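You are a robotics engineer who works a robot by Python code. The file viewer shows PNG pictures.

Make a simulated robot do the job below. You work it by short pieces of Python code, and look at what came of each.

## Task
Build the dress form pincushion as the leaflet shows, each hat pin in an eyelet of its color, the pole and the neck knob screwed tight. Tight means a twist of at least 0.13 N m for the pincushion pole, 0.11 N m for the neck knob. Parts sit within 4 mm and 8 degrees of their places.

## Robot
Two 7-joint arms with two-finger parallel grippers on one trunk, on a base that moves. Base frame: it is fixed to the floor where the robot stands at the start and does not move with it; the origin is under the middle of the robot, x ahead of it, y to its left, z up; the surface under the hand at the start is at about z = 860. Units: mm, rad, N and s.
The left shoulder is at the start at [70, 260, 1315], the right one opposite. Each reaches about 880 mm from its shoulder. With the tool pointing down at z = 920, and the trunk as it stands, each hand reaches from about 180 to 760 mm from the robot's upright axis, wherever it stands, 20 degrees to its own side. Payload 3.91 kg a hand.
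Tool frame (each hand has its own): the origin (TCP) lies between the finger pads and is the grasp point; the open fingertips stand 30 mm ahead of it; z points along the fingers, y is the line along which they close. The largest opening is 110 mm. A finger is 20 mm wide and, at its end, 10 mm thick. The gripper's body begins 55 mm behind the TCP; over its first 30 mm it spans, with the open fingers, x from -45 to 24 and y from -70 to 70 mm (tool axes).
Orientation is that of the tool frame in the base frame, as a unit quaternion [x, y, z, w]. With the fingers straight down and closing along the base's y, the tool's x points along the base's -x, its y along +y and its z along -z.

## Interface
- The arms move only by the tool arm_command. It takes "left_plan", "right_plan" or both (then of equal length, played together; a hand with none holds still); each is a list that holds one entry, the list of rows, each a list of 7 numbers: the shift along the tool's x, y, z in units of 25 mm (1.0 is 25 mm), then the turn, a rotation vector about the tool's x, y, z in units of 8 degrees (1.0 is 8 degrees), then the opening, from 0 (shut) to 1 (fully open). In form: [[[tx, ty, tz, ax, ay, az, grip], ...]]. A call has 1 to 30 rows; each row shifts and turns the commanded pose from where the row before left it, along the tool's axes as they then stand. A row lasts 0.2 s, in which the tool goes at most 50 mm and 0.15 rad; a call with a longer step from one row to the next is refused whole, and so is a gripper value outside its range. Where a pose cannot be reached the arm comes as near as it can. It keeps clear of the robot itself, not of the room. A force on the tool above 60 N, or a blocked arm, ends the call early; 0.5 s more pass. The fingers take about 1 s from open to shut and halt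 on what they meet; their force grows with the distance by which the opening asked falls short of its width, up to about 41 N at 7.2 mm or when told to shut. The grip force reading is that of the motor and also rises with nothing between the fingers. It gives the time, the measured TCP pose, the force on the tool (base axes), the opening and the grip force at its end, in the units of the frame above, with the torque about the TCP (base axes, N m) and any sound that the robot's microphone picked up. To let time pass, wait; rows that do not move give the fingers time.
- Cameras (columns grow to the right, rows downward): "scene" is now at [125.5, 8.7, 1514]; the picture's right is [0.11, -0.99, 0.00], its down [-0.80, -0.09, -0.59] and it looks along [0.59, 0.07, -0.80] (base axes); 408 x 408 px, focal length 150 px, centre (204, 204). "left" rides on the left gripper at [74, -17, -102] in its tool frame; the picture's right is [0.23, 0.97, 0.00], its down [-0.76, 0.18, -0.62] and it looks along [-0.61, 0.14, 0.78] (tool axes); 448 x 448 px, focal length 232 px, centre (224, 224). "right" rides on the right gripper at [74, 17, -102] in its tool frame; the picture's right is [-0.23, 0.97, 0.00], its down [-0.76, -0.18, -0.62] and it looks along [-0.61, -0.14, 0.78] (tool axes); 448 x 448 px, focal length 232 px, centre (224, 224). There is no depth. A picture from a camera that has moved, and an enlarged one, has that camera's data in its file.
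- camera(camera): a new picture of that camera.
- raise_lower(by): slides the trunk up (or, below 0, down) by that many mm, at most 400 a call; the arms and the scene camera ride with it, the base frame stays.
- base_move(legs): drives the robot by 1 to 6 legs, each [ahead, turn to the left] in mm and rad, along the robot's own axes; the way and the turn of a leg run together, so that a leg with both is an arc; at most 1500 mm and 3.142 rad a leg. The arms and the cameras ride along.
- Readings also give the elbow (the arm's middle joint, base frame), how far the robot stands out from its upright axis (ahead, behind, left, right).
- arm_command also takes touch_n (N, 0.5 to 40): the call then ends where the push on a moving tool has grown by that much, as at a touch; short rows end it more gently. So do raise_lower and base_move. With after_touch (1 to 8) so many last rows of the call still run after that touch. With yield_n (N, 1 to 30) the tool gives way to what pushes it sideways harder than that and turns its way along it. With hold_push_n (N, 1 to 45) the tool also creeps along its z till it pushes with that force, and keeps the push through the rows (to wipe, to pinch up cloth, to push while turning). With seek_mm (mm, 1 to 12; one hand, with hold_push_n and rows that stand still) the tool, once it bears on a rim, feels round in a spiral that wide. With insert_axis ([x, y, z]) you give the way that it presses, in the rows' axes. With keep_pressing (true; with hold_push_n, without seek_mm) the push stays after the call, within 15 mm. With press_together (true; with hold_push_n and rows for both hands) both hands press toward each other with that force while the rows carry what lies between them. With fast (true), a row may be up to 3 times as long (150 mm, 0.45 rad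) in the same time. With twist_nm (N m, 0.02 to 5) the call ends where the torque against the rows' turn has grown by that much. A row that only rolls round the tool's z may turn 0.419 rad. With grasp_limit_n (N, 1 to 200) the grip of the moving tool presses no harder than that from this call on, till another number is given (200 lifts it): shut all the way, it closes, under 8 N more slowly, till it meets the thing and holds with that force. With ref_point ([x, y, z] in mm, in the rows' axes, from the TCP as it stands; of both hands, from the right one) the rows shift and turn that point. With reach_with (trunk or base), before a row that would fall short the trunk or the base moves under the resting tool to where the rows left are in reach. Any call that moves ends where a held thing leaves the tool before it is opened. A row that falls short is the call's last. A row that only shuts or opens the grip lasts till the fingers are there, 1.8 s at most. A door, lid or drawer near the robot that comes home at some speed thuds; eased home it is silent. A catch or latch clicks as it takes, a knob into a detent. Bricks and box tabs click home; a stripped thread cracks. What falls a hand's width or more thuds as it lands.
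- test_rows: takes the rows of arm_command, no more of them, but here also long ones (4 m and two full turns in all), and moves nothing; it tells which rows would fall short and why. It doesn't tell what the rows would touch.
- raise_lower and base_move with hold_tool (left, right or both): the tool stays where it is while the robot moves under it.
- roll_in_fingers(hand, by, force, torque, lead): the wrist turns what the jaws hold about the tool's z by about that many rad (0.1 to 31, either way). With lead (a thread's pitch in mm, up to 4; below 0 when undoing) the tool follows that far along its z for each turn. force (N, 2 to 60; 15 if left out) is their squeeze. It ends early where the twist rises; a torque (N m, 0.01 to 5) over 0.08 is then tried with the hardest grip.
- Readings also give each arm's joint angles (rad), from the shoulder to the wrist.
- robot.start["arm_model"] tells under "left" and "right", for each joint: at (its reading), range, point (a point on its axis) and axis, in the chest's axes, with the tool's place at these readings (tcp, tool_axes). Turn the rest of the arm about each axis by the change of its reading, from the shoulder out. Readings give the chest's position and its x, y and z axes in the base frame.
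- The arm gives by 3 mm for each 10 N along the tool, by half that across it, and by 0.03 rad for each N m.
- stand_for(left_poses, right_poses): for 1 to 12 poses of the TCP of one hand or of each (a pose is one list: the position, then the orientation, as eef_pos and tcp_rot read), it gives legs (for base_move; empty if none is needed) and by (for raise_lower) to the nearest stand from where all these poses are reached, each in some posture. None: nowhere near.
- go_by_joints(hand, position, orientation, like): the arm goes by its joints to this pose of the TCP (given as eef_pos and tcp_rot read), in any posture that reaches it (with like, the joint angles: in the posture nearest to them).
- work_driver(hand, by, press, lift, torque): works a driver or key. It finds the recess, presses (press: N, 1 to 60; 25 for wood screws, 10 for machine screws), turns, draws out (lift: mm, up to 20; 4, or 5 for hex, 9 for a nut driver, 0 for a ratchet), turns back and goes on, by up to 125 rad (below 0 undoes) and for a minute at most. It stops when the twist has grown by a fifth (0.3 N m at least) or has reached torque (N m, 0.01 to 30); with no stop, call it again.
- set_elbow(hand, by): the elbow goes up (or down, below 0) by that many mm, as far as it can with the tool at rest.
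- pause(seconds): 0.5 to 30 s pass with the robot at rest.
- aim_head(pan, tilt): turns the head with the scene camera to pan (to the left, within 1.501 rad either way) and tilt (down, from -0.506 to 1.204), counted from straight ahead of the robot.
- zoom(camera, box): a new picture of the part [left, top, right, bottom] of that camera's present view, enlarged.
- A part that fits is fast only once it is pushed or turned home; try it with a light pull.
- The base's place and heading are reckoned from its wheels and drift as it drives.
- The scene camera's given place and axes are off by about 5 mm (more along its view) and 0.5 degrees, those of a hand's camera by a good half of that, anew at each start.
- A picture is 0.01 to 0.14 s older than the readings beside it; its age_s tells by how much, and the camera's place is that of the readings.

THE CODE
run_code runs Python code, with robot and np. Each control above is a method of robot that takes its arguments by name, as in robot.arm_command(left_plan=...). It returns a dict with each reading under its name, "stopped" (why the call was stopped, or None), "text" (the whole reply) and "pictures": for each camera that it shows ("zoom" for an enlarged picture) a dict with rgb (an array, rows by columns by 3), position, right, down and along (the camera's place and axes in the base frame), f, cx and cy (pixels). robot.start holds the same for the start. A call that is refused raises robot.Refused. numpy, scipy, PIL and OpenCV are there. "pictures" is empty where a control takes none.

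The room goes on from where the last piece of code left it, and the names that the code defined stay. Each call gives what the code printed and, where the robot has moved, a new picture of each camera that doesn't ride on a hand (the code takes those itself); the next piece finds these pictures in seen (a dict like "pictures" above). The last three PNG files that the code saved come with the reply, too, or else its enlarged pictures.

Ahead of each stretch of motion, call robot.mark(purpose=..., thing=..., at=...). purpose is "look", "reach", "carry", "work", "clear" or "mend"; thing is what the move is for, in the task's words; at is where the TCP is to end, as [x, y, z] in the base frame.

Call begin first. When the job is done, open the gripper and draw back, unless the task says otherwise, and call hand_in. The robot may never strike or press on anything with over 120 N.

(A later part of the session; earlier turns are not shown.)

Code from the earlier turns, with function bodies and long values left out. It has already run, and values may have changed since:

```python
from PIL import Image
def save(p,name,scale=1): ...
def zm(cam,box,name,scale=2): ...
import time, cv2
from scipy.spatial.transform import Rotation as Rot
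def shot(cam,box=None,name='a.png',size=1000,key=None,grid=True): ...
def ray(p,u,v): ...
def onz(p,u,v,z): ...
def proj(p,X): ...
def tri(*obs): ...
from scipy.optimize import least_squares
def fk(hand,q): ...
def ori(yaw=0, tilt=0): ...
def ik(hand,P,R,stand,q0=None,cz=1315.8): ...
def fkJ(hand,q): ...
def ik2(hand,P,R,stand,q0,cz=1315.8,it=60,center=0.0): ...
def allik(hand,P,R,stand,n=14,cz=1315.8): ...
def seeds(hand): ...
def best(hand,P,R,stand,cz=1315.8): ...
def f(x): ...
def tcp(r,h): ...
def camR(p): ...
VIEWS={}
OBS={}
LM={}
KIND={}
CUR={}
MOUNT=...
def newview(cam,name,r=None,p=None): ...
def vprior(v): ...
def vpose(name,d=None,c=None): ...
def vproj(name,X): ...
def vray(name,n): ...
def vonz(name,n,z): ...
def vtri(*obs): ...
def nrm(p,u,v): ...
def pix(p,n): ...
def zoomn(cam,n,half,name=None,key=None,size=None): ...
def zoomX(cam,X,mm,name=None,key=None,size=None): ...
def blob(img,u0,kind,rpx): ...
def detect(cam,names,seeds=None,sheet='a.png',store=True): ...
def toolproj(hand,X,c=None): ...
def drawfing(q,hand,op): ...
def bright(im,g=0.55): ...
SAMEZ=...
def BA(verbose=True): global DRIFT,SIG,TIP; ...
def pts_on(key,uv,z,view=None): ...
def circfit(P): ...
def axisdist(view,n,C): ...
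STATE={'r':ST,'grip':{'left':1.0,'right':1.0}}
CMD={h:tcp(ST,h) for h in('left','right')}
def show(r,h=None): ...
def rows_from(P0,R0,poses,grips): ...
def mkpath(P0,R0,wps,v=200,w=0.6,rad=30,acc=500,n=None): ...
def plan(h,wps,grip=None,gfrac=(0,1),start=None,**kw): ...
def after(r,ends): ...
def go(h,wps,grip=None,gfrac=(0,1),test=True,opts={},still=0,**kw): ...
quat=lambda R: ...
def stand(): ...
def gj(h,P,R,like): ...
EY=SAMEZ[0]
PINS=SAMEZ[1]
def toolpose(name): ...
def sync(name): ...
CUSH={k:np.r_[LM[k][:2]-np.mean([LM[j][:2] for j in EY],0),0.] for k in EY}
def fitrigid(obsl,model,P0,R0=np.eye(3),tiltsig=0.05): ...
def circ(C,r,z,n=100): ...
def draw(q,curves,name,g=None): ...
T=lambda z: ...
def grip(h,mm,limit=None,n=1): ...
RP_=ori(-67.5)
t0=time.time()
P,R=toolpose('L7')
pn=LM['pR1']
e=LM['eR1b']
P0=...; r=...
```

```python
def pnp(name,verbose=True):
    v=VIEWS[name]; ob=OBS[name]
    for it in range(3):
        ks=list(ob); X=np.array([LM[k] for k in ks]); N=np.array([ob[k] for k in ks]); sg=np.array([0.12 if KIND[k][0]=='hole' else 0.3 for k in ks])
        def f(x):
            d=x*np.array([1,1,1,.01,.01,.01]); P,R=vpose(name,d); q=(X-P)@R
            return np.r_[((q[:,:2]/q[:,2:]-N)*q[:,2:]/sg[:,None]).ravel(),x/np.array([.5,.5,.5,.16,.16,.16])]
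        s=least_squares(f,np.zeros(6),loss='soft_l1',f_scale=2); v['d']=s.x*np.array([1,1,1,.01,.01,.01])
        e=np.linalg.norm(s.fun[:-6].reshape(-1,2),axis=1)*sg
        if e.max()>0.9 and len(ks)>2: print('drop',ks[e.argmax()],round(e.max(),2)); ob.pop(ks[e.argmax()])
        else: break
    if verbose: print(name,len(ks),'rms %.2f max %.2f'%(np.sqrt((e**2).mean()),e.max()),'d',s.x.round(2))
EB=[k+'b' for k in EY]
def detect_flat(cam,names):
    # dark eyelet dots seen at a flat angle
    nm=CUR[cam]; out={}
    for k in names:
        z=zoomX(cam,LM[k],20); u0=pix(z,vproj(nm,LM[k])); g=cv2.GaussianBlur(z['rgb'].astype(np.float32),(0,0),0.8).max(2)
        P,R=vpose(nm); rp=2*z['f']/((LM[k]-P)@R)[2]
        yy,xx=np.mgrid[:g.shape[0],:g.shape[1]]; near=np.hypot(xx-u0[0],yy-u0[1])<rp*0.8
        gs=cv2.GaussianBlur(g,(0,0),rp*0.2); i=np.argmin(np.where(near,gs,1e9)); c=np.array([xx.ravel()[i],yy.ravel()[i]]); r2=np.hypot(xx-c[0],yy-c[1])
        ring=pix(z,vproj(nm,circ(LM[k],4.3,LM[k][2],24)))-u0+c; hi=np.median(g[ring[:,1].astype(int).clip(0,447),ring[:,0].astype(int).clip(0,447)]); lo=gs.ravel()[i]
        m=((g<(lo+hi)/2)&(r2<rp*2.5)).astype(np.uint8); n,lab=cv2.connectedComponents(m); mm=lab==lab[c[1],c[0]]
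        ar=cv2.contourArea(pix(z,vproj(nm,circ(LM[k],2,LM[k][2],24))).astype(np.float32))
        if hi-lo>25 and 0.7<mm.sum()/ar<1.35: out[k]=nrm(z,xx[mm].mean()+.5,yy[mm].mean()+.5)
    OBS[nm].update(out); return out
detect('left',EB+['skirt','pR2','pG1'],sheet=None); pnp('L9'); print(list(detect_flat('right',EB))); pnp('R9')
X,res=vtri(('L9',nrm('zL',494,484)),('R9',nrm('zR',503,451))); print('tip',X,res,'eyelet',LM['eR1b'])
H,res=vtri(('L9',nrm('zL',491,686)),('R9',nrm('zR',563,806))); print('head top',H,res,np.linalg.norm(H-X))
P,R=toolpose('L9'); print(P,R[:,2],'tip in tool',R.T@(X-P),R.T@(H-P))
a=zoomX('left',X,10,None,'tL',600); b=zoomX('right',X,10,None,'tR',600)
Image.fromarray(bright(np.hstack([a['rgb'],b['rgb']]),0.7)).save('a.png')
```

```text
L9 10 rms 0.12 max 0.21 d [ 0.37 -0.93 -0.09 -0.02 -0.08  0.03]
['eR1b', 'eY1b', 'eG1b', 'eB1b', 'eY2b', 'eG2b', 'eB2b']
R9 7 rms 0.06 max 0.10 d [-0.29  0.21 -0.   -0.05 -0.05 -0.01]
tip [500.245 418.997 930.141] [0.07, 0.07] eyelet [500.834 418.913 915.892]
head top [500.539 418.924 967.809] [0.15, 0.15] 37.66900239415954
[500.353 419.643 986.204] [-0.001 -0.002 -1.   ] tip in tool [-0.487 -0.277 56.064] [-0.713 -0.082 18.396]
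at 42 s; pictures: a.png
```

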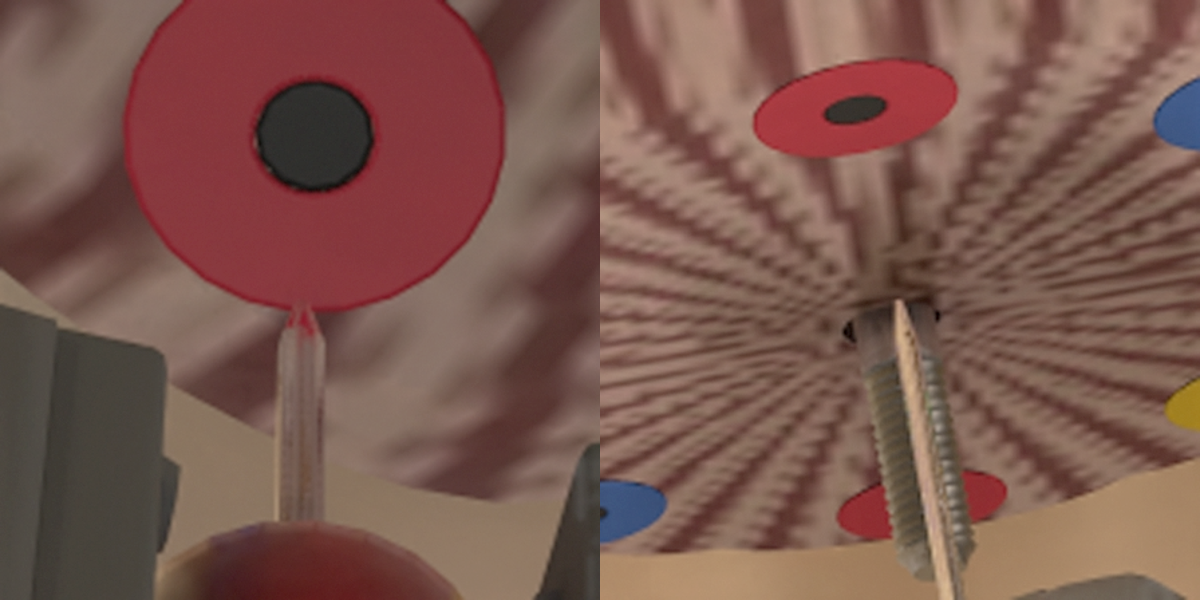

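```python
CMD['left']=(toolpose('L9')[0],CMD['left'][1]); P0=CMD['left'][0]; e=LM['eR1b']; d=e-X
r=go('left',[(P0+[d[0],d[1],-4],None),(P0+[d[0],d[1],d[2]-24-2.5],None)],v=25,rad=2,opts=dict(touch_n=8))
print('seat expected at',P0[2]+d[2]-24)
newview('left','L10',r); newview('right','R10',r)
zoomX('left',[e[0],e[1],925],40,'a.png','zL',800); zoomX('right',[e[0],e[1],925],40,'b.png','zR',800)
```

```text
left t 44.9 pos [501.3 419.3 948.5] z-axis [ 0.  0. -1.] yaw -67.3 F [-0.5, 0.3, 0.7] M [0.03, -0.01, 0.01] open 10.9 gf 23.2 q [ 1.6  -0.03 -2.02  1.88 -1.13 -0.1   2.26]
STOPPED: stopped in row 9 (left hand): the force on the tool changed by as much as was asked; the commanded pose now lies on the row's line, as far along as the tool got
>> left joints allow a turn about the tool's z of: [5.411, -0.698]
>> heard: snap
>> stopped in row 9 (left hand): the force on the tool changed by as much as was asked; the commanded pose now lies on the row's line, as far along as the tool got
seat expected at 947.9545545152415
at 45 s; pictures: scene, a.png, b.png
```

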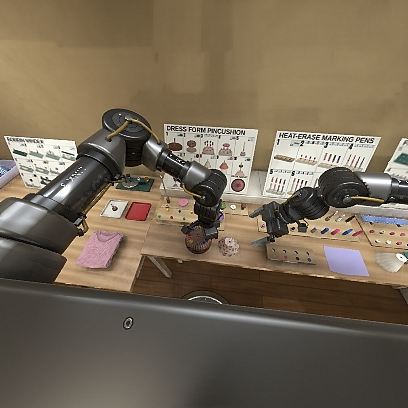

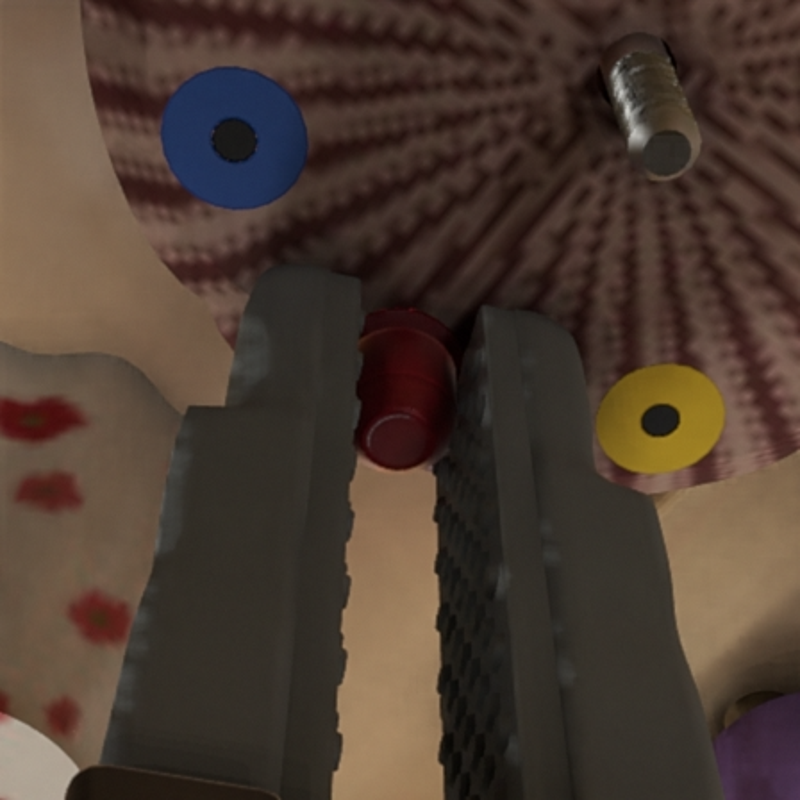

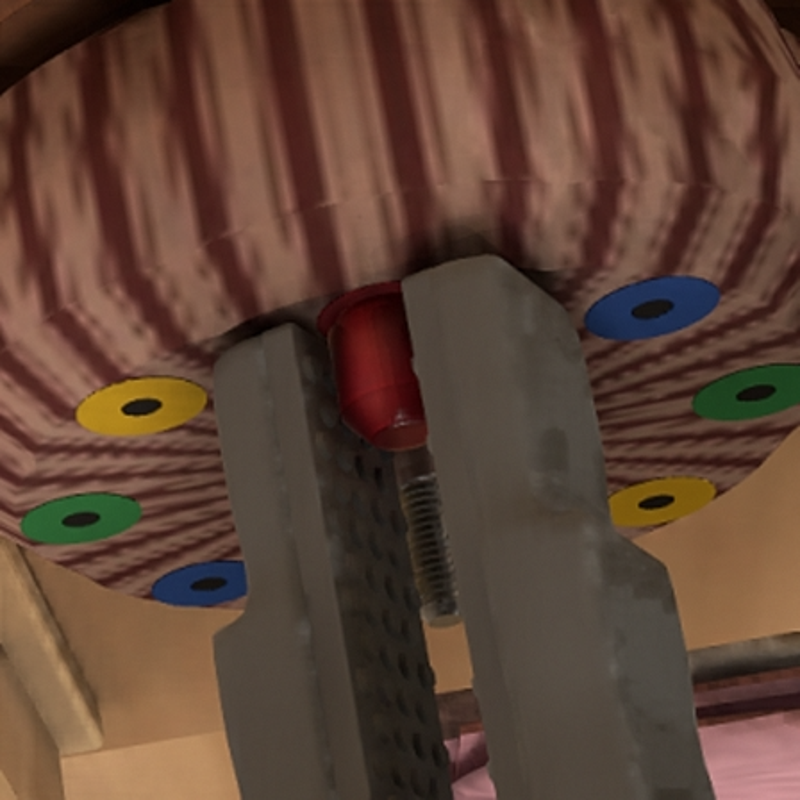

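```python
CNAME={'R':'red','G':'green','B':'blue','Y':'yellow'}
LEFTP=set(PINS)-{'pR1'}; FREE=set(EB)-{'eR1b'}; NV=[10]
def nv(cam,r):
    NV[0]+=1; return newview(cam,{'left':'L','right':'R','scene':'S'}[cam]+str(NV[0]),r)
def visible(cam,X):
    h=VIEWS[CUR[cam]]; P,R=toolpose(CUR[cam]); q=R.T@(np.array(X)-P); t,_=MOUNT[cam]
    if q[2]<-50: return False
    s=(-55-t[2])/(q[2]-t[2]); a=t+s*(q-t)
    if a[0]<27: return False
    for z in np.arange(-50,31,4.):
        s=(z-t[2])/(q[2]-t[2])
        if s>=1: break
        a=t+s*(q-t); o=h['open']/2
        if abs(a[0])<16 and o-4<abs(a[1])<o+(20 if z<12 else 15): return False
    return True
def fetch_pin(pk,ek,Rg=None):
    Rg=RP_ if Rg is None else Rg
    pn=LM[pk]; e=LM[ek]; nm=CNAME[pk[1]]+' hat pin'; P0=CMD['left'][0]
    robot.mark(purpose='clear',thing='hat pin just set',at=[float(P0[0]),float(P0[1]),975])
    grip('left',21)
    robot.mark(purpose='reach',thing=nm,at=[float(pn[0]),float(pn[1]),928])
    r=go('left',[([P0[0],P0[1],982],None),([pn[0],pn[1],982],Rg),([pn[0],pn[1],928],None)],v=150,rad=18,acc=400)
    n=nv('left',r); detect('left',[k for k in list(FREE)+list(LEFTP)+['bead','sp1','sp2'] if visible('left',LM[k]) and k!=pk],sheet=None)
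    if len(OBS[n])>=2: pnp(n)
    P,R=toolpose(n); off=R.T@(pn-P); print('pin in tool',off)
    if abs(off[1])>1.2 or abs(off[0])>2.5 or abs(off[2]-25)>1.3:
        CMD['left']=(P,CMD['left'][1]); r=go('left',[([pn[0],pn[1],928],None)],v=30)
    r=grip('left',0,limit=25); LEFTP.discard(pk)
    assert 9<r['left_opening']<13
    robot.mark(purpose='carry',thing=nm+' into a '+CNAME[ek[1]]+' eyelet',at=[float(e[0]),float(e[1]),948])
    P0=CMD['left'][0]
    r=go('left',[([P0[0],P0[1],1003],None),([e[0],e[1],1003],RP_),([e[0],e[1],980],None)],v=150,rad=18,acc=400)
    look_tip(r,ek)
def look_tip(r,ek):
    global TIPX
    n=nv('left',r); m=nv('right',r)
    detect('left',[k for k in list(FREE)+list(LEFTP)+['skirt'] if visible('left',LM[k]) and k!=ek],sheet=None); pnp(n)
    detect_flat('right',list(FREE)); detect('right',['skirt','bod'],sheet=None); pnp(m)
    P,R=toolpose(n); TIPX=P+R@np.array([0,0,56.]); out=[]
    for cam,key in(('left','tL'),('right','tR')):
        q=zoomX(cam,TIPX+[0,0,2],14,None,key,700); im=bright(q['rgb'],0.7)
        for X_,col in((TIPX,(0,255,255)),(LM[ek],(0,255,0))):
            u=pix(q,vproj(q['view'],X_)); cv2.circle(im,(int(u[0]),int(u[1])),2,col,-1)
        out.append(im)
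    Image.fromarray(np.hstack(out)).save('a.png'); print('pred tip',TIPX,'eyelet',LM[ek],'pred px',pix('tL',vproj(n,TIPX)),pix('tR',vproj(m,TIPX))+[700,0])
def push_pin(ek,uL,uR):
    n,m=CUR['left'],CUR['right']; e=LM[ek]
    if uR is None: X=vonz(n,nrm('tL',*uL),TIPX[2]); res=None
    else: X,res=vtri((n,nrm('tL',*uL)),(m,nrm('tR',uR[0]-700,uR[1])))
    print('tip',X,res,'miss',e-X); assert np.abs((e-X)[:2]).max()<4 and 3<X[2]-e[2]<14
    CMD['left']=(toolpose(n)[0],CMD['left'][1]); P0=CMD['left'][0]; d=e-X
    r=go('left',[(P0+[d[0],d[1],-3],None),(P0+[d[0],d[1],d[2]-24-2.5],None)],v=25,rad=2,opts=dict(touch_n=8))
    zs=P0[2]+d[2]-24; print('seat expected at',round(zs,1)); ok='snap' in r['text'] and abs(r['left_eef_pos'][2]-zs)<2.2
    nv('right',r); zoomX('right',e+[0,0,8],40,'b.png','zR',700)
    if ok: FREE.discard(ek)
    return ok
fetch_pin('pY1','eY1b')
```

```text
left t 45.5 pos [501.5 419.1 948.3] z-axis [ 0.  0. -1.] yaw -67.3 F [-1.0, 0.3, 0.5] M [-0.06, 0.02, -0.03] open 20.9 gf 0.1 q [ 1.6  -0.03 -2.02  1.88 -1.13 -0.11  2.26]
>> left joints allow a turn about the tool's z of: [5.411, -0.698]
left t 47.9 pos [624.5 506.  926.8] z-axis [ 0.  0. -1.] yaw -67.3 F [-0.1, 0.5, -0.6] M [-0.02, -0.02, -0.02] open 20.9 gf 0.0 q [ 1.59  0.15 -2.11  1.54 -1.04  0.03  1.77]
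>> left joints allow a turn about the tool's z of: [4.887, -1.396]
L11 5 rms 0.20 max 0.27 d [ 0.09  0.59  0.35 -0.11 -0.12  0.13]
pin in tool [-0.168  1.093 23.834]
left t 49.3 pos [626.2 504.4 927.5] z-axis [-0.002  0.001 -1.   ] yaw -67.3 F [0.4, 1.2, 0.6] M [-0.04, 0.0, -0.03] open 10.8 gf 21.3 q [ 1.59  0.15 -2.1   1.54 -1.04  0.04  1.77]
>> left joints allow a turn about the tool's z of: [4.887, -1.396]
left t 51.8 pos [527.5 429.7 978.2] z-axis [-0.001 -0.004 -1.   ] yaw -67.4 F [0.9, -0.1, -0.3] M [-0.04, -0.01, 0.01] open 10.8 gf 24.4 q [ 1.66  0.02 -1.98  1.87 -1.15 -0.03  2.2 ]
>> left joints allow a turn about the tool's z of: [5.411, -0.873]
L12 9 rms 0.36 max 0.63 d [ 0.95 -0.77 -0.91 -0.02 -0.16  0.15]
R13 8 rms 0.20 max 0.35 d [-0.24  0.35 -0.14 -0.04 -0.06  0.11]
pred tip [526.772 430.079 922.872] eyelet [527.67  429.9   915.953] pred px [350.923 327.11 ] [1045.129  319.03 ]
at 52 s; pictures: scene, a.png
```

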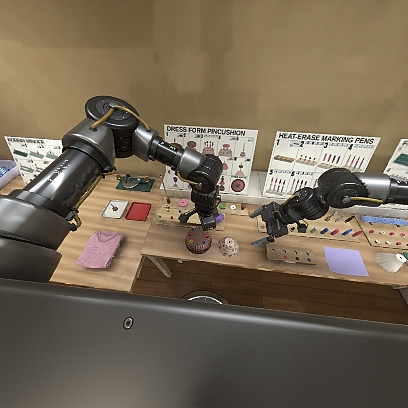

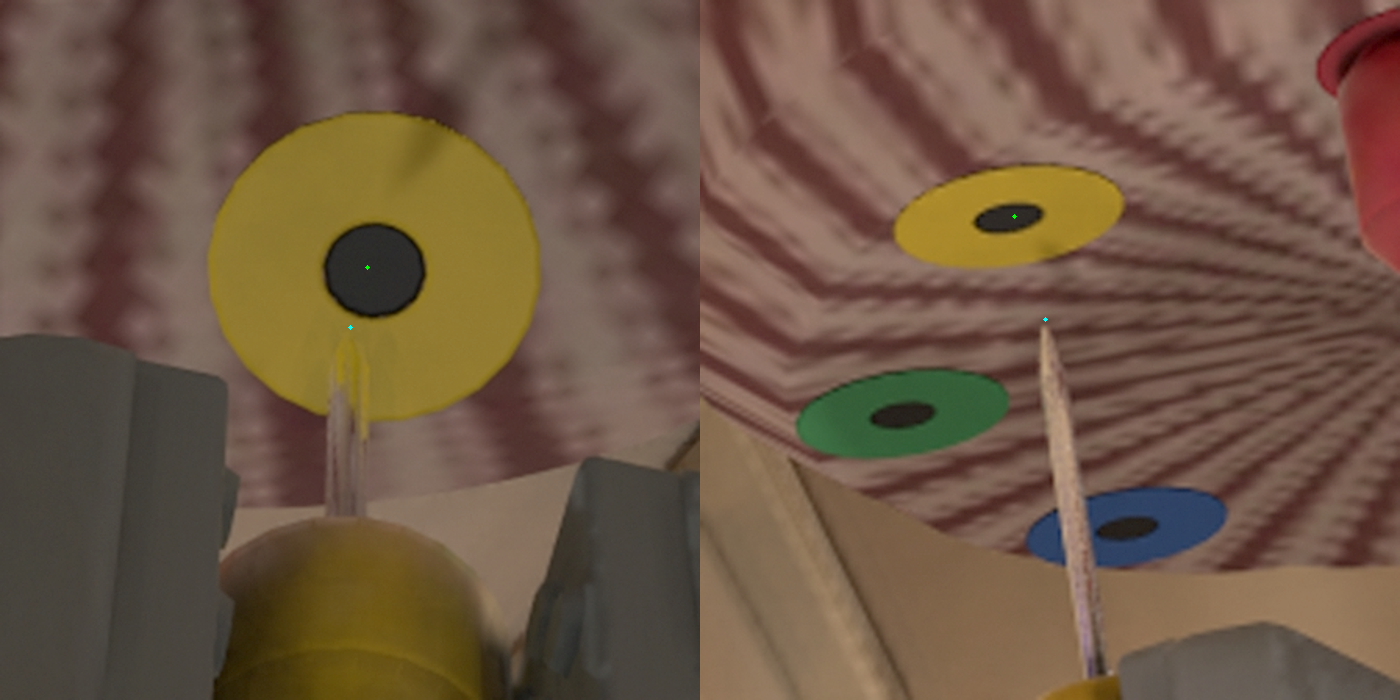

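```python
def refit_cushion(n,m):
    obl=[(v,{k[:-1]:u for k,u in OBS[v].items() if k in EB}) for v in(n,m)]; obl=[o for o in obl if o[1]]
    if sum(len(o[1]) for o in obl)<3: return
    Pc,Rc,e=fitrigid(obl,CUSH,np.mean([LM[k] for k in EB],0),tiltsig=0.002)
    for k in EY: LM[k+'b']=Pc+Rc@CUSH[k]
    print('cushion',Pc,Rot.from_matrix(Rc).as_rotvec(degrees=True),round(e,2))
def look_tip(r,ek):
    global TIPX
    n=nv('left',r); m=nv('right',r)
    detect('left',[k for k in list(FREE)+list(LEFTP)+['skirt'] if visible('left',LM[k]) and k!=ek],sheet=None); pnp(n)
    detect_flat('right',list(FREE)); detect('right',['skirt','bod'],sheet=None); pnp(m); refit_cushion(n,m)
    P,R=toolpose(n); TIPX=P+R@np.array([0,0,56.]); out=[]
    for cam,key in(('left','tL'),('right','tR')):
        q=zoomX(cam,TIPX+[0,0,2],14,None,key,700); im=bright(q['rgb'],0.7)
        for X_,col in((TIPX,(0,255,255)),(LM[ek],(0,255,0))):
            u=pix(q,vproj(q['view'],X_)); cv2.circle(im,(int(u[0]),int(u[1])),2,col,-1)
        out.append(im)
    Image.fromarray(np.hstack(out)).save('a.png'); print('pred tip',TIPX,'eyelet',LM[ek],'pred px',pix('tL',vproj(n,TIPX)),pix('tR',vproj(m,TIPX))+[700,0],'eyelet px',pix('tL',vproj(n,LM[ek])))
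LM['eY1b']=vtri((CUR['left'],nrm('tL',374.5,270)),(CUR['right'],nrm('tR',309,218)))[0]
if push_pin('eY1b',(348,333),(1045,324)): fetch_pin('pB1','eB2b')
```

```text
tip [526.771 429.944 923.236] [0.04, 0.04] miss [ 1.219  0.03  -7.271]
left t 53.8 pos [527.5 429.5 947.6] z-axis [-0.001 -0.004 -1.   ] yaw -67.4 F [-0.1, 0.5, 4.2] M [0.01, -0.02, 0.02] open 10.8 gf 24.4 q [ 1.59  0.01 -2.02  1.81 -1.13 -0.08  2.15]
>> left joints allow a turn about the tool's z of: [5.236, -0.873]
>> heard: snap
seat expected at 947.6
left t 54.9 pos [527.6 429.4 947.5] z-axis [-0.002 -0.003 -1.   ] yaw -67.4 F [-0.6, 0.0, 1.0] M [-0.02, -0.01, -0.02] open 21.1 gf 0.1 q [ 1.59  0.01 -2.02  1.81 -1.13 -0.08  2.15]
>> left joints allow a turn about the tool's z of: [5.236, -0.873]
left t 57.0 pos [626.4 446.3 929. ] z-axis [-0.002 -0.003 -1.   ] yaw -67.4 F [-0.7, 0.0, 0.3] M [0.03, 0.02, 0.03] open 21.1 gf 0.0 q [ 1.56  0.01 -2.07  1.42 -1.07  0.06  1.8 ]
>> left joints allow a turn about the tool's z of: [5.061, -1.396]
L15 2 rms 0.04 max 0.04 d [-0.96 -0.45 -0.03  0.05 -0.17  0.02]
pin in tool [ 0.004  0.736 25.604]
left t 58.2 pos [626.5 445.8 928.7] z-axis [-0.002 -0.003 -1.   ] yaw -67.4 F [0.9, -0.4, -0.3] M [0.0, 0.0, 0.0] open 10.7 gf 20.9 q [ 1.56  0.01 -2.07  1.42 -1.07  0.07  1.8 ]
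>> left joints allow a turn about the tool's z of: [5.061, -1.396]
left t 60.7 pos [475.3 431.5 981.3] z-axis [-0.003 -0.001 -1.   ] yaw -67.3 F [0.3, 0.0, 0.1] M [0.0, -0.04, -0.02] open 10.7 gf 24.1 q [ 1.63  0.   -1.93  2.04 -1.22 -0.1   2.39]
>> left joints allow a turn about the tool's z of: [5.411, -0.524]
L16 6 rms 0.33 max 0.59 d [ 0.39 -0.85  0.42  0.09 -0.34  0.58]
R17 7 rms 0.22 max 0.34 d [-0.42  0.37 -0.28 -0.06 -0.02  0.15]
cushion [501.07  456.607 915.984] [-0.005 -0.008  0.253] 0.07
pred tip [474.756 430.725 924.367] eyelet [474.342 429.69  915.983] pred px [350.923 327.11 ] [1042.841  319.3  ] eyelet px [329.67  251.435]
at 61 s; pictures: scene, b.png, a.png
```

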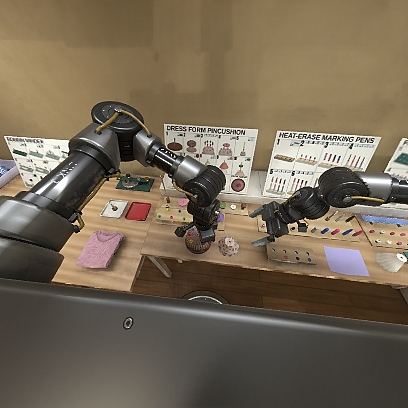

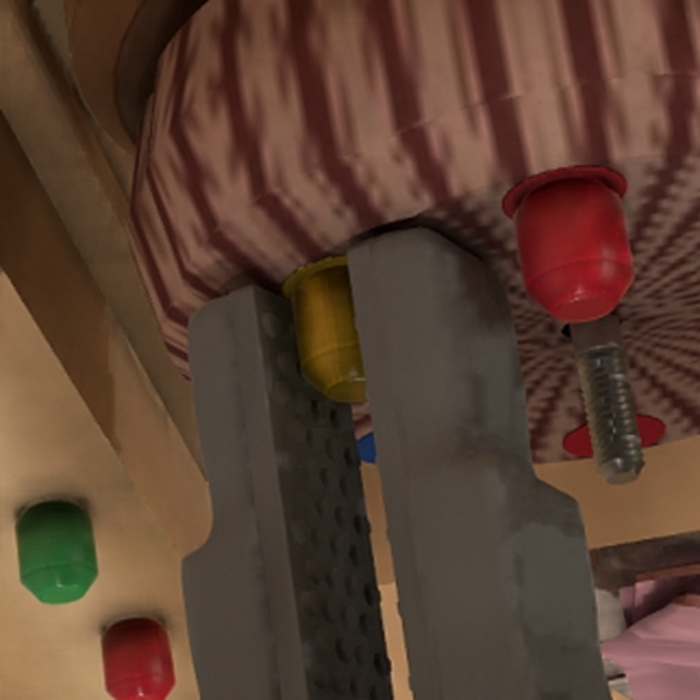

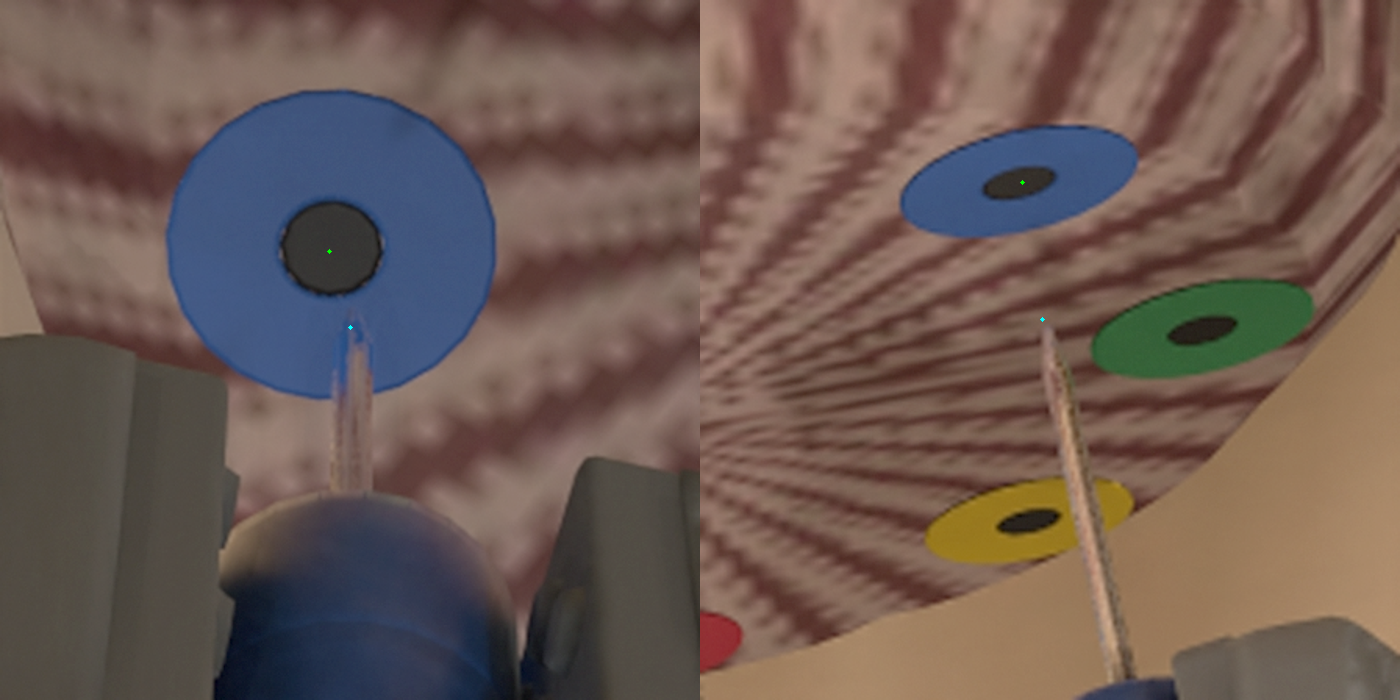

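```python
def show(r,h=None):
    for hh in([h] if h else('left','right')):
        P,R=tcp(r,hh); print(hh,'t',r['time'],'pos',P.round(1),'z',R[:,2].round(3),'yaw %.1f'%np.degrees(np.arctan2(-R[1,0],-R[0,0])),'F',r[hh+'_ft_force'],'M',r[hh+'_moment'],'open',r[hh+'_opening'],'gf',r[hh+'_grasp_force'],'j7',r[hh+'_joint angles'][6])
    known=('time','left_','right_','trunk','robot x','stands out','chest','head','left joints allow','right joints allow')
    for l in r['text'].split('\n'):
        if not l.startswith(known): print('>>',l)
if push_pin('eB2b',(354,315),(1045,326)): fetch_pin('pG1','eG1b')
```

```text
tip [474.588 431.304 924.539] [0.08, 0.08] miss [-0.246 -1.613 -8.556]
left t 63.1 pos [475.  428.1 947.1] z [-0.004  0.001 -1.   ] yaw -67.3 F [-0.3, 0.4, 1.2] M [-0.01, 0.01, -0.01] open 10.7 gf 24.4 j7 2.349
>> heard: snap
>> stopped in row 8 (left hand): the force on the tool changed by as much as was asked; the commanded pose now lies on the row's line, as far along as the tool got
seat expected at 947.8
left t 63.7 pos [475.3 427.9 947. ] z [-0.003 -0.001 -1.   ] yaw -67.3 F [0.2, -0.9, -0.1] M [-0.05, -0.01, 0.0] open 20.7 gf 0.1 j7 2.349
left t 66.2 pos [586.9 534.  928.2] z [ 0.007 -0.    -1.   ] yaw -67.7 F [-0.6, 0.0, 0.4] M [0.01, 0.0, -0.02] open 20.7 gf 0.0 j7 1.827
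L19 5 rms 0.34 max 0.49 d [ 0.13 -0.7   0.32  0.04  0.1  -0.18]
pin in tool [ 1.466 -0.25  24.983]
left t 67.6 pos [586.5 533.8 929.2] z [ 0.004 -0.001 -1.   ] yaw -67.7 F [0.0, 0.2, 0.2] M [-0.02, 0.01, -0.01] open 10.7 gf 22.0 j7 1.826
left t 69.6 pos [537.8 456.  980.5] z [ 0.006 -0.002 -1.   ] yaw -67.6 F [-0.6, -0.5, -0.3] M [-0.01, -0.03, 0.0] open 10.7 gf 20.9 j7 2.138
L20 6 rms 0.56 max 0.69 d [ 2.14 -0.83  0.31  0.04 -0.24  0.13]
R21 6 rms 0.26 max 0.43 d [ 0.71 -0.02  0.35 -0.18 -0.58  0.15]
cushion [501.24  456.742 915.89 ] [0.012 0.033 1.015] 0.1
pred tip [539.622 456.763 923.936] eyelet [539.124 457.375 915.869] pred px [350.004 327.097] [1045.913  321.733] eyelet px [348.871 222.599]
at 70 s; pictures: scene, b.png, a.png
```

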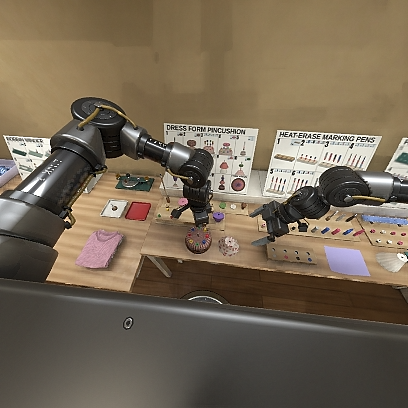

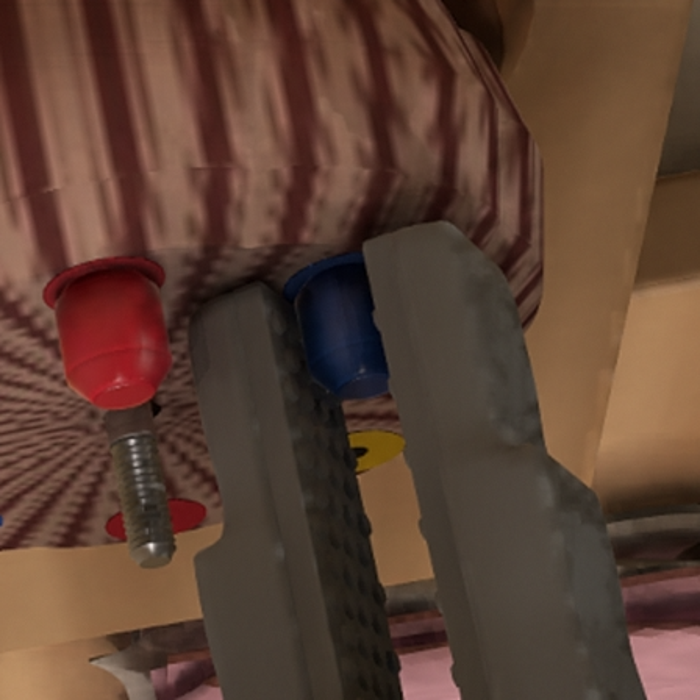

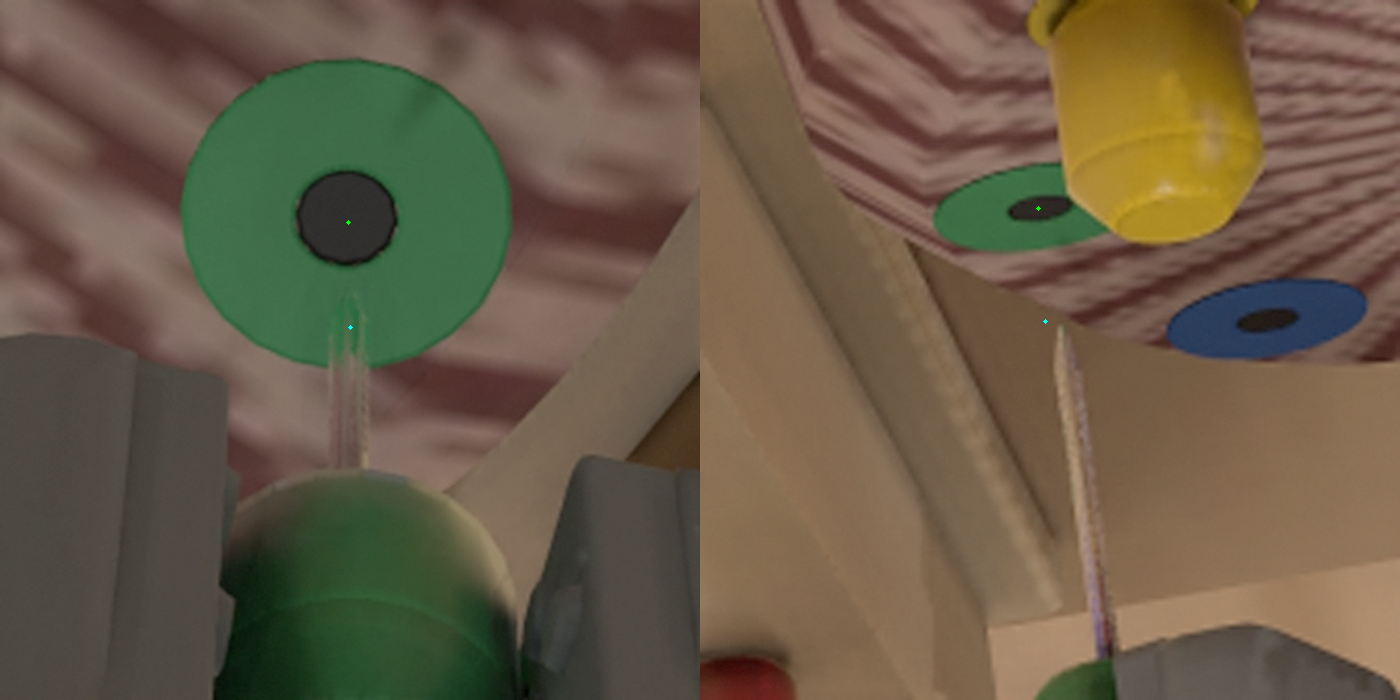

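```python
CPOSE=np.array([501.0,456.6,0.0])
def joint(n,m):
    global CPOSE
    sc=np.array([1,1,1,.01,.01,.01])
    def pos(k,c): return np.r_[c[:2],915.95]+Rot.from_euler('z',c[2],degrees=True).apply(CUSH[k[:-1]]) if k in EB else LM[k]
    def f(x):
        out=[]
        for j,v in enumerate((n,m)):
            ks=list(OBS[v]); X=np.array([pos(k,x[12:]) for k in ks]); N=np.array([OBS[v][k] for k in ks]); sg=np.array([0.1 if KIND[k][0]=='hole' else 0.35 for k in ks])
            P,R=vpose(v,x[6*j:6*j+6]*sc); q=(X-P)@R; out.append(((q[:,:2]/q[:,2:]-N)*q[:,2:]/sg[:,None]).ravel()); out.append(x[6*j:6*j+6]/np.array([.5,.5,.5,.16,.16,.16]))
        out.append((x[12:14]-CPOSE[:2])/1.0); return np.concatenate(out)
    s=least_squares(f,np.r_[np.zeros(12),CPOSE],loss='soft_l1',f_scale=2); x=s.x
    VIEWS[n]['d']=x[:6]*sc; VIEWS[m]['d']=x[6:12]*sc; CPOSE=x[12:]
    for k in EB: LM[k]=pos(k,CPOSE)
    print('joint: cushion',CPOSE,'cost',round(2*s.cost,1),'n',len(OBS[n]),len(OBS[m]),'dL',x[:6].round(2),'dR',x[6:12].round(2))
def look_tip(r,ek):
    global TIPX
    n=nv('left',r); m=nv('right',r)
    detect('left',[k for k in list(FREE)+list(LEFTP)+['skirt','bead'] if visible('left',LM[k]) or k==ek],sheet=None)
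    detect_flat('right',list(FREE)); detect('right',['skirt','bod'],sheet=None); joint(n,m)
    P,R=toolpose(n); TIPX=P+R@np.array([0,0,56.]); out=[]
    for cam,key in(('left','tL'),('right','tR')):
        q=zoomX(cam,TIPX+[0,0,2],14,None,key,700); im=bright(q['rgb'],0.7)
        for X_,col in((TIPX,(0,255,255)),(LM[ek],(0,255,0))):
            u=pix(q,vproj(q['view'],X_)); cv2.circle(im,(int(u[0]),int(u[1])),2,col,-1)
        out.append(im)
    Image.fromarray(np.hstack(out)).save('a.png'); print('tool-cmd',P-CMD['left'][0],'pred tip',TIPX,'eyelet',LM[ek],'pred px',pix('tL',vproj(n,TIPX)),pix('tR',vproj(m,TIPX))+[700,0])
def push_pin(ek,uL,uR):
    n,m=CUR['left'],CUR['right']; e=LM[ek]
    if uR is None: X=vonz(n,nrm('tL',*uL),TIPX[2]); res=None
    else: X,res=vtri((n,nrm('tL',*uL)),(m,nrm('tR',uR[0]-700,uR[1])))
    print('tip',X,res,'miss',e-X); assert np.abs((e-X)[:2]).max()<4 and 3<X[2]-e[2]<14
    Pa=toolpose(n)[0]; CMD['left']=(CMD['left'][0]+0.65*(Pa-CMD['left'][0]),CMD['left'][1]); P0=Pa; d=e-X
    r=go('left',[(P0+[d[0],d[1],-3],None),(P0+[d[0],d[1],d[2]-24-3],None)],v=25,rad=2,opts=dict(touch_n=8))
    zs=P0[2]+d[2]-24; print('seat expected at',(P0+d-[0,0,24]).round(1)); ok='snap' in r['text'] and abs(r['left_eef_pos'][2]-zs)<2.2
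    if r['stopped']: CMD['left']=(np.array([P0[0]+d[0],P0[1]+d[1],zs]) if ok else CMD['left'][0],RC_)
    nv('right',r); zoomX('right',e+[0,0,8],40,'b.png','zR',700)
    if ok: FREE.discard(ek)
    return ok
RC_=RP_
OBS[CUR['left']]['eG1b']=nrm('tL',346.5,218); joint(CUR['left'],CUR['right'])
if push_pin('eG1b',(349,290),(1060,326)): fetch_pin('pG2','eG2b')
```

```text
joint: cushion [500.243 455.93    1.173] cost 9.7 n 7 6 dL [ 0.65 -0.37 -0.36  0.07 -0.01  0.01] dR [-0.29  0.52 -0.13  0.03 -0.1  -0.16]
tip [537.895 457.229 924.05 ] [0.06, 0.06] miss [ 0.23  -0.561 -8.1  ]
left t 71.9 pos [538.4 456.2 948.6] z [ 0.004 -0.001 -1.   ] yaw -67.7 F [-0.2, 1.6, 6.4] M [0.01, -0.01, -0.02] open 10.7 gf 21.8 j7 2.091
>> heard: snap
seat expected at [538.5 455.7 948.6]
left t 72.8 pos [538.8 455.9 948.5] z [ 0.003  0.001 -1.   ] yaw -67.8 F [-1.1, -0.4, -0.3] M [0.0, 0.01, -0.03] open 20.7 gf 0.0 j7 2.091
left t 75.7 pos [587.5 655.1 927. ] z [ 0.002 -0.004 -1.   ] yaw -67.8 F [0.0, 0.1, 0.6] M [-0.01, 0.0, 0.02] open 20.7 gf 0.1 j7 1.592
pin in tool [ 1.258 -0.01  24.039]
left t 77.1 pos [587.3 655.  927. ] z [ 0.001 -0.003 -1.   ] yaw -67.8 F [-0.4, -0.4, 0.9] M [0.02, -0.01, -0.01] open 11.0 gf 21.6 j7 1.592
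left t 80.2 pos [462.6 454.1 980.6] z [ 0.005 -0.003 -1.   ] yaw -67.7 F [-0.4, -0.2, -0.3] M [0.01, -0.01, 0.01] open 10.9 gf 24.0 j7 2.424
joint: cushion [500.344 455.936   0.694] cost 9.1 n 5 5 dL [ 0.63 -0.62 -0.11  0.24  0.01 -0.09] dR [-0.31  0.53  0.03  0.02 -0.06 -0.08]
tool-cmd [0.449 0.067 0.049] pred tip [463.02  455.148 924.05 ] eyelet [462.415 455.507 915.95 ] pred px [350.004 327.097] [1043.547  321.46 ]
at 80 s; pictures: scene, b.png, a.png
```

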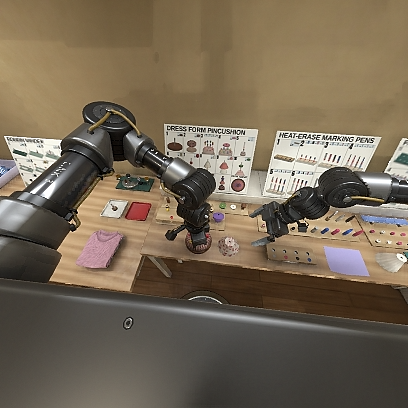

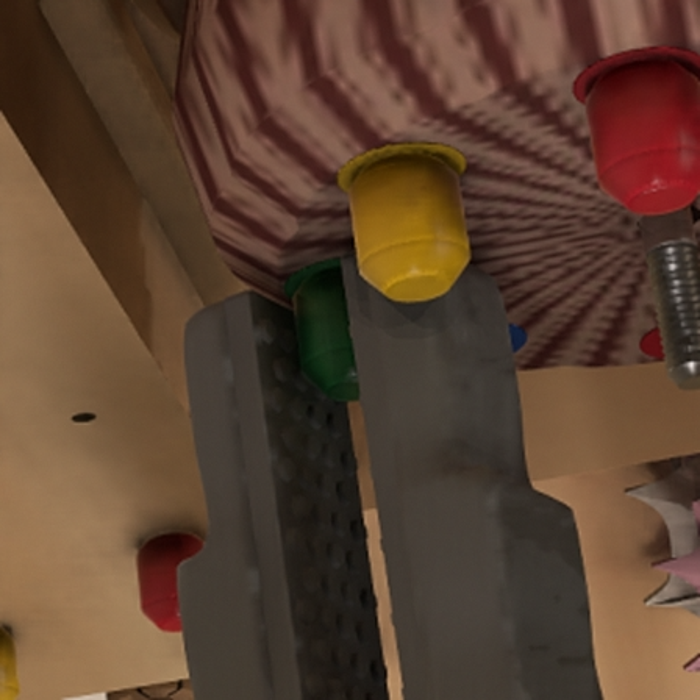

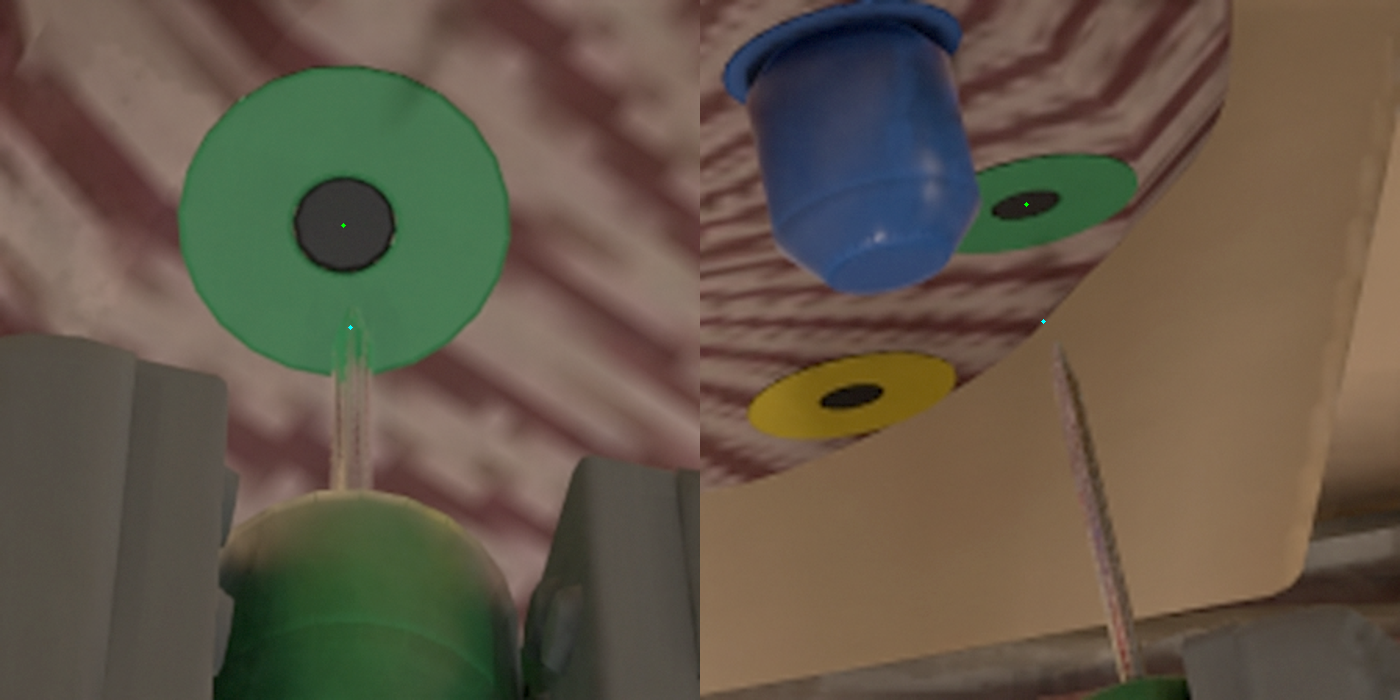

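```python
if push_pin('eG2b',(354,307),(1056,340)): fetch_pin('pB2','eB1b')
```

```text
tip [462.397 456.316 924.945] [0.01, 0.01] miss [ 0.018 -0.809 -8.995]
left t 82.6 pos [462.6 455.  946.1] z [ 0.005 -0.003 -1.   ] yaw -67.7 F [-0.6, -0.2, 1.3] M [0.01, 0.03, -0.02] open 10.9 gf 24.0 j7 2.372
>> heard: snap
>> stopped in row 8 (left hand): the force on the tool changed by as much as was asked; the commanded pose now lies on the row's line, as far along as the tool got
seat expected at [462.8 454.4 947.1]
left t 83.2 pos [462.9 454.8 946. ] z [ 0.005 -0.003 -1.   ] yaw -67.7 F [0.9, -0.3, 0.3] M [0.02, 0.01, -0.03] open 20.8 gf 0.0 j7 2.37
left t 86.1 pos [625.7 564.9 927.1] z [ 0.005 -0.003 -1.   ] yaw -67.7 F [0.0, 0.6, 0.2] M [0.0, -0.01, -0.02] open 20.8 gf 0.1 j7 1.665
L27 4 rms 0.20 max 0.38 d [-0.08 -0.14  0.22  0.02  0.04 -0.05]
pin in tool [ 1.421  0.637 23.865]
left t 87.0 pos [626.6 564.6 926.3] z [ 0.002 -0.004 -1.   ] yaw -67.7 F [1.2, -0.3, 1.0] M [-0.01, 0.01, 0.0] open 11.0 gf 24.1 j7 1.662
left t 89.5 pos [526.2 481.  978.9] z [ 0.005 -0.003 -1.   ] yaw -67.7 F [0.0, 0.2, 0.0] M [0.01, 0.0, 0.06] open 11.0 gf 23.6 j7 2.149
joint: cushion [500.285 455.951   1.103] cost 4.0 n 5 3 dL [ 0.28 -0.39 -0.34  0.14  0.05 -0.06] dR [-0.33  0.26  0.09 -0.05 -0.06 -0.03]
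tool-cmd [-0.353 -1.394 -1.228] pred tip [526.758 481.548 922.772] eyelet [526.619 483.259 915.95 ] pred px [350.004 327.097] [1045.735  322.786]
at 90 s; pictures: scene, b.png, a.png
```

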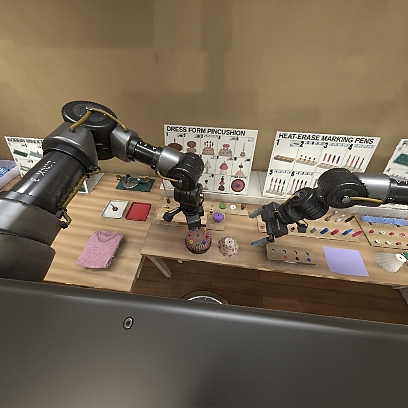

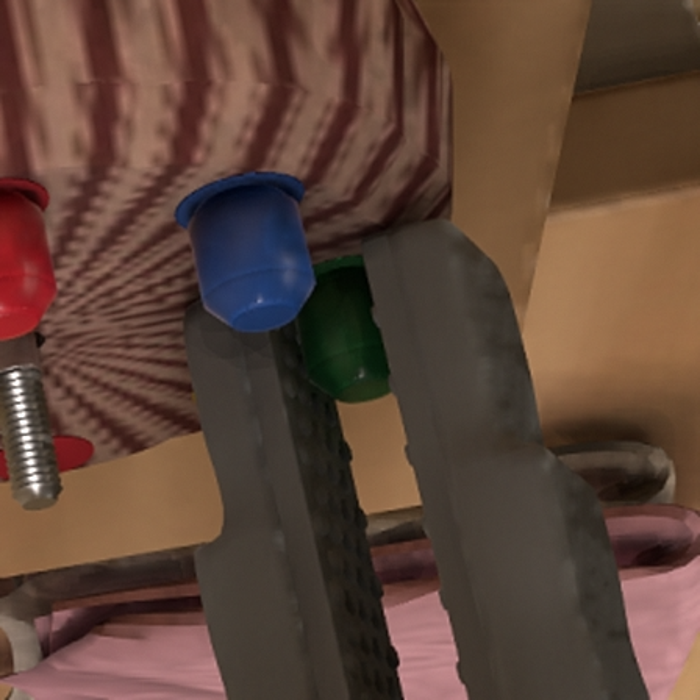

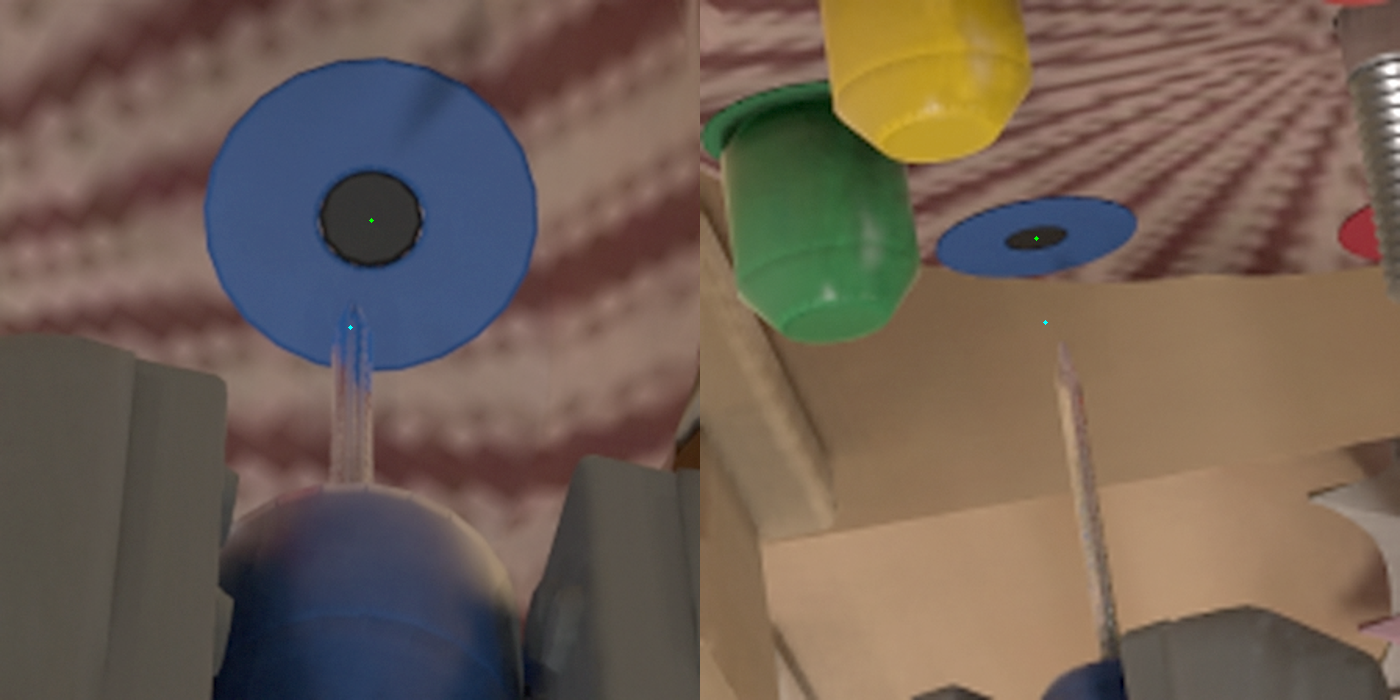

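```python
if push_pin('eB1b',(354,302),(1062,341)): fetch_pin('pR2','eR2b')
```

```text
tip [525.965 482.932 923.763] [0.01, 0.01] miss [ 0.654  0.327 -7.813]
left t 91.9 pos [527.9 482.7 947.2] z [ 0.002 -0.001 -1.   ] yaw -67.7 F [0.2, 0.2, 1.2] M [0.03, -0.01, 0.03] open 11.0 gf 23.7 j7 2.1
>> heard: snap
>> stopped in row 8 (left hand): the force on the tool changed by as much as was asked; the commanded pose now lies on the row's line, as far along as the tool got
seat expected at [527.2 482.  947. ]
left t 92.7 pos [528.  482.5 947.1] z [ 0.002 -0.001 -1.   ] yaw -67.7 F [0.3, 0.1, -0.2] M [0.04, -0.01, 0.0] open 21.1 gf 0.0 j7 2.1
left t 95.0 pos [588.4 595.7 925.5] z [ 0.002 -0.001 -1.   ] yaw -67.7 F [0.6, 0.1, 0.3] M [0.01, 0.01, 0.02] open 21.1 gf 0.2 j7 1.709
L31 2 rms 0.22 max 0.31 d [-0.05  0.31 -0.07 -0.04  0.01  0.01]
pin in tool [ 0.513 -1.589 23.874]
left t 95.5 pos [586.  596.  927.8] z [ 0.003 -0.002 -1.   ] yaw -67.7 F [0.1, -0.7, -0.2] M [-0.02, 0.04, 0.01] open 21.1 gf 0.1 j7 1.716
left t 96.9 pos [586.  595.9 927.9] z [ 0.002 -0.001 -1.   ] yaw -67.7 F [0.1, -0.2, 0.2] M [0.02, 0.03, -0.01] open 10.6 gf 21.2 j7 1.716
left t 99.4 pos [498.6 493.4 979.3] z [ 0.002 -0.008 -1.   ] yaw -67.8 F [-0.2, -0.4, -0.5] M [0.03, 0.01, 0.03] open 10.6 gf 20.8 j7 2.238
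joint: cushion [500.651 456.129   1.044] cost 4.2 n 3 3 dL [ 0.26 -0.3  -0.5   0.07  0.11 -0.02] dR [-0.11  0.36  0.09 -0.04 -0.1  -0.05]
tool-cmd [-1.178  0.18  -0.264] pred tip [498.573 493.666 923.737] eyelet [500.038 494.061 915.95 ] pred px [350.923 327.11 ] [1044.879  322.803]
at 99 s; pictures: scene, b.png, a.png
```

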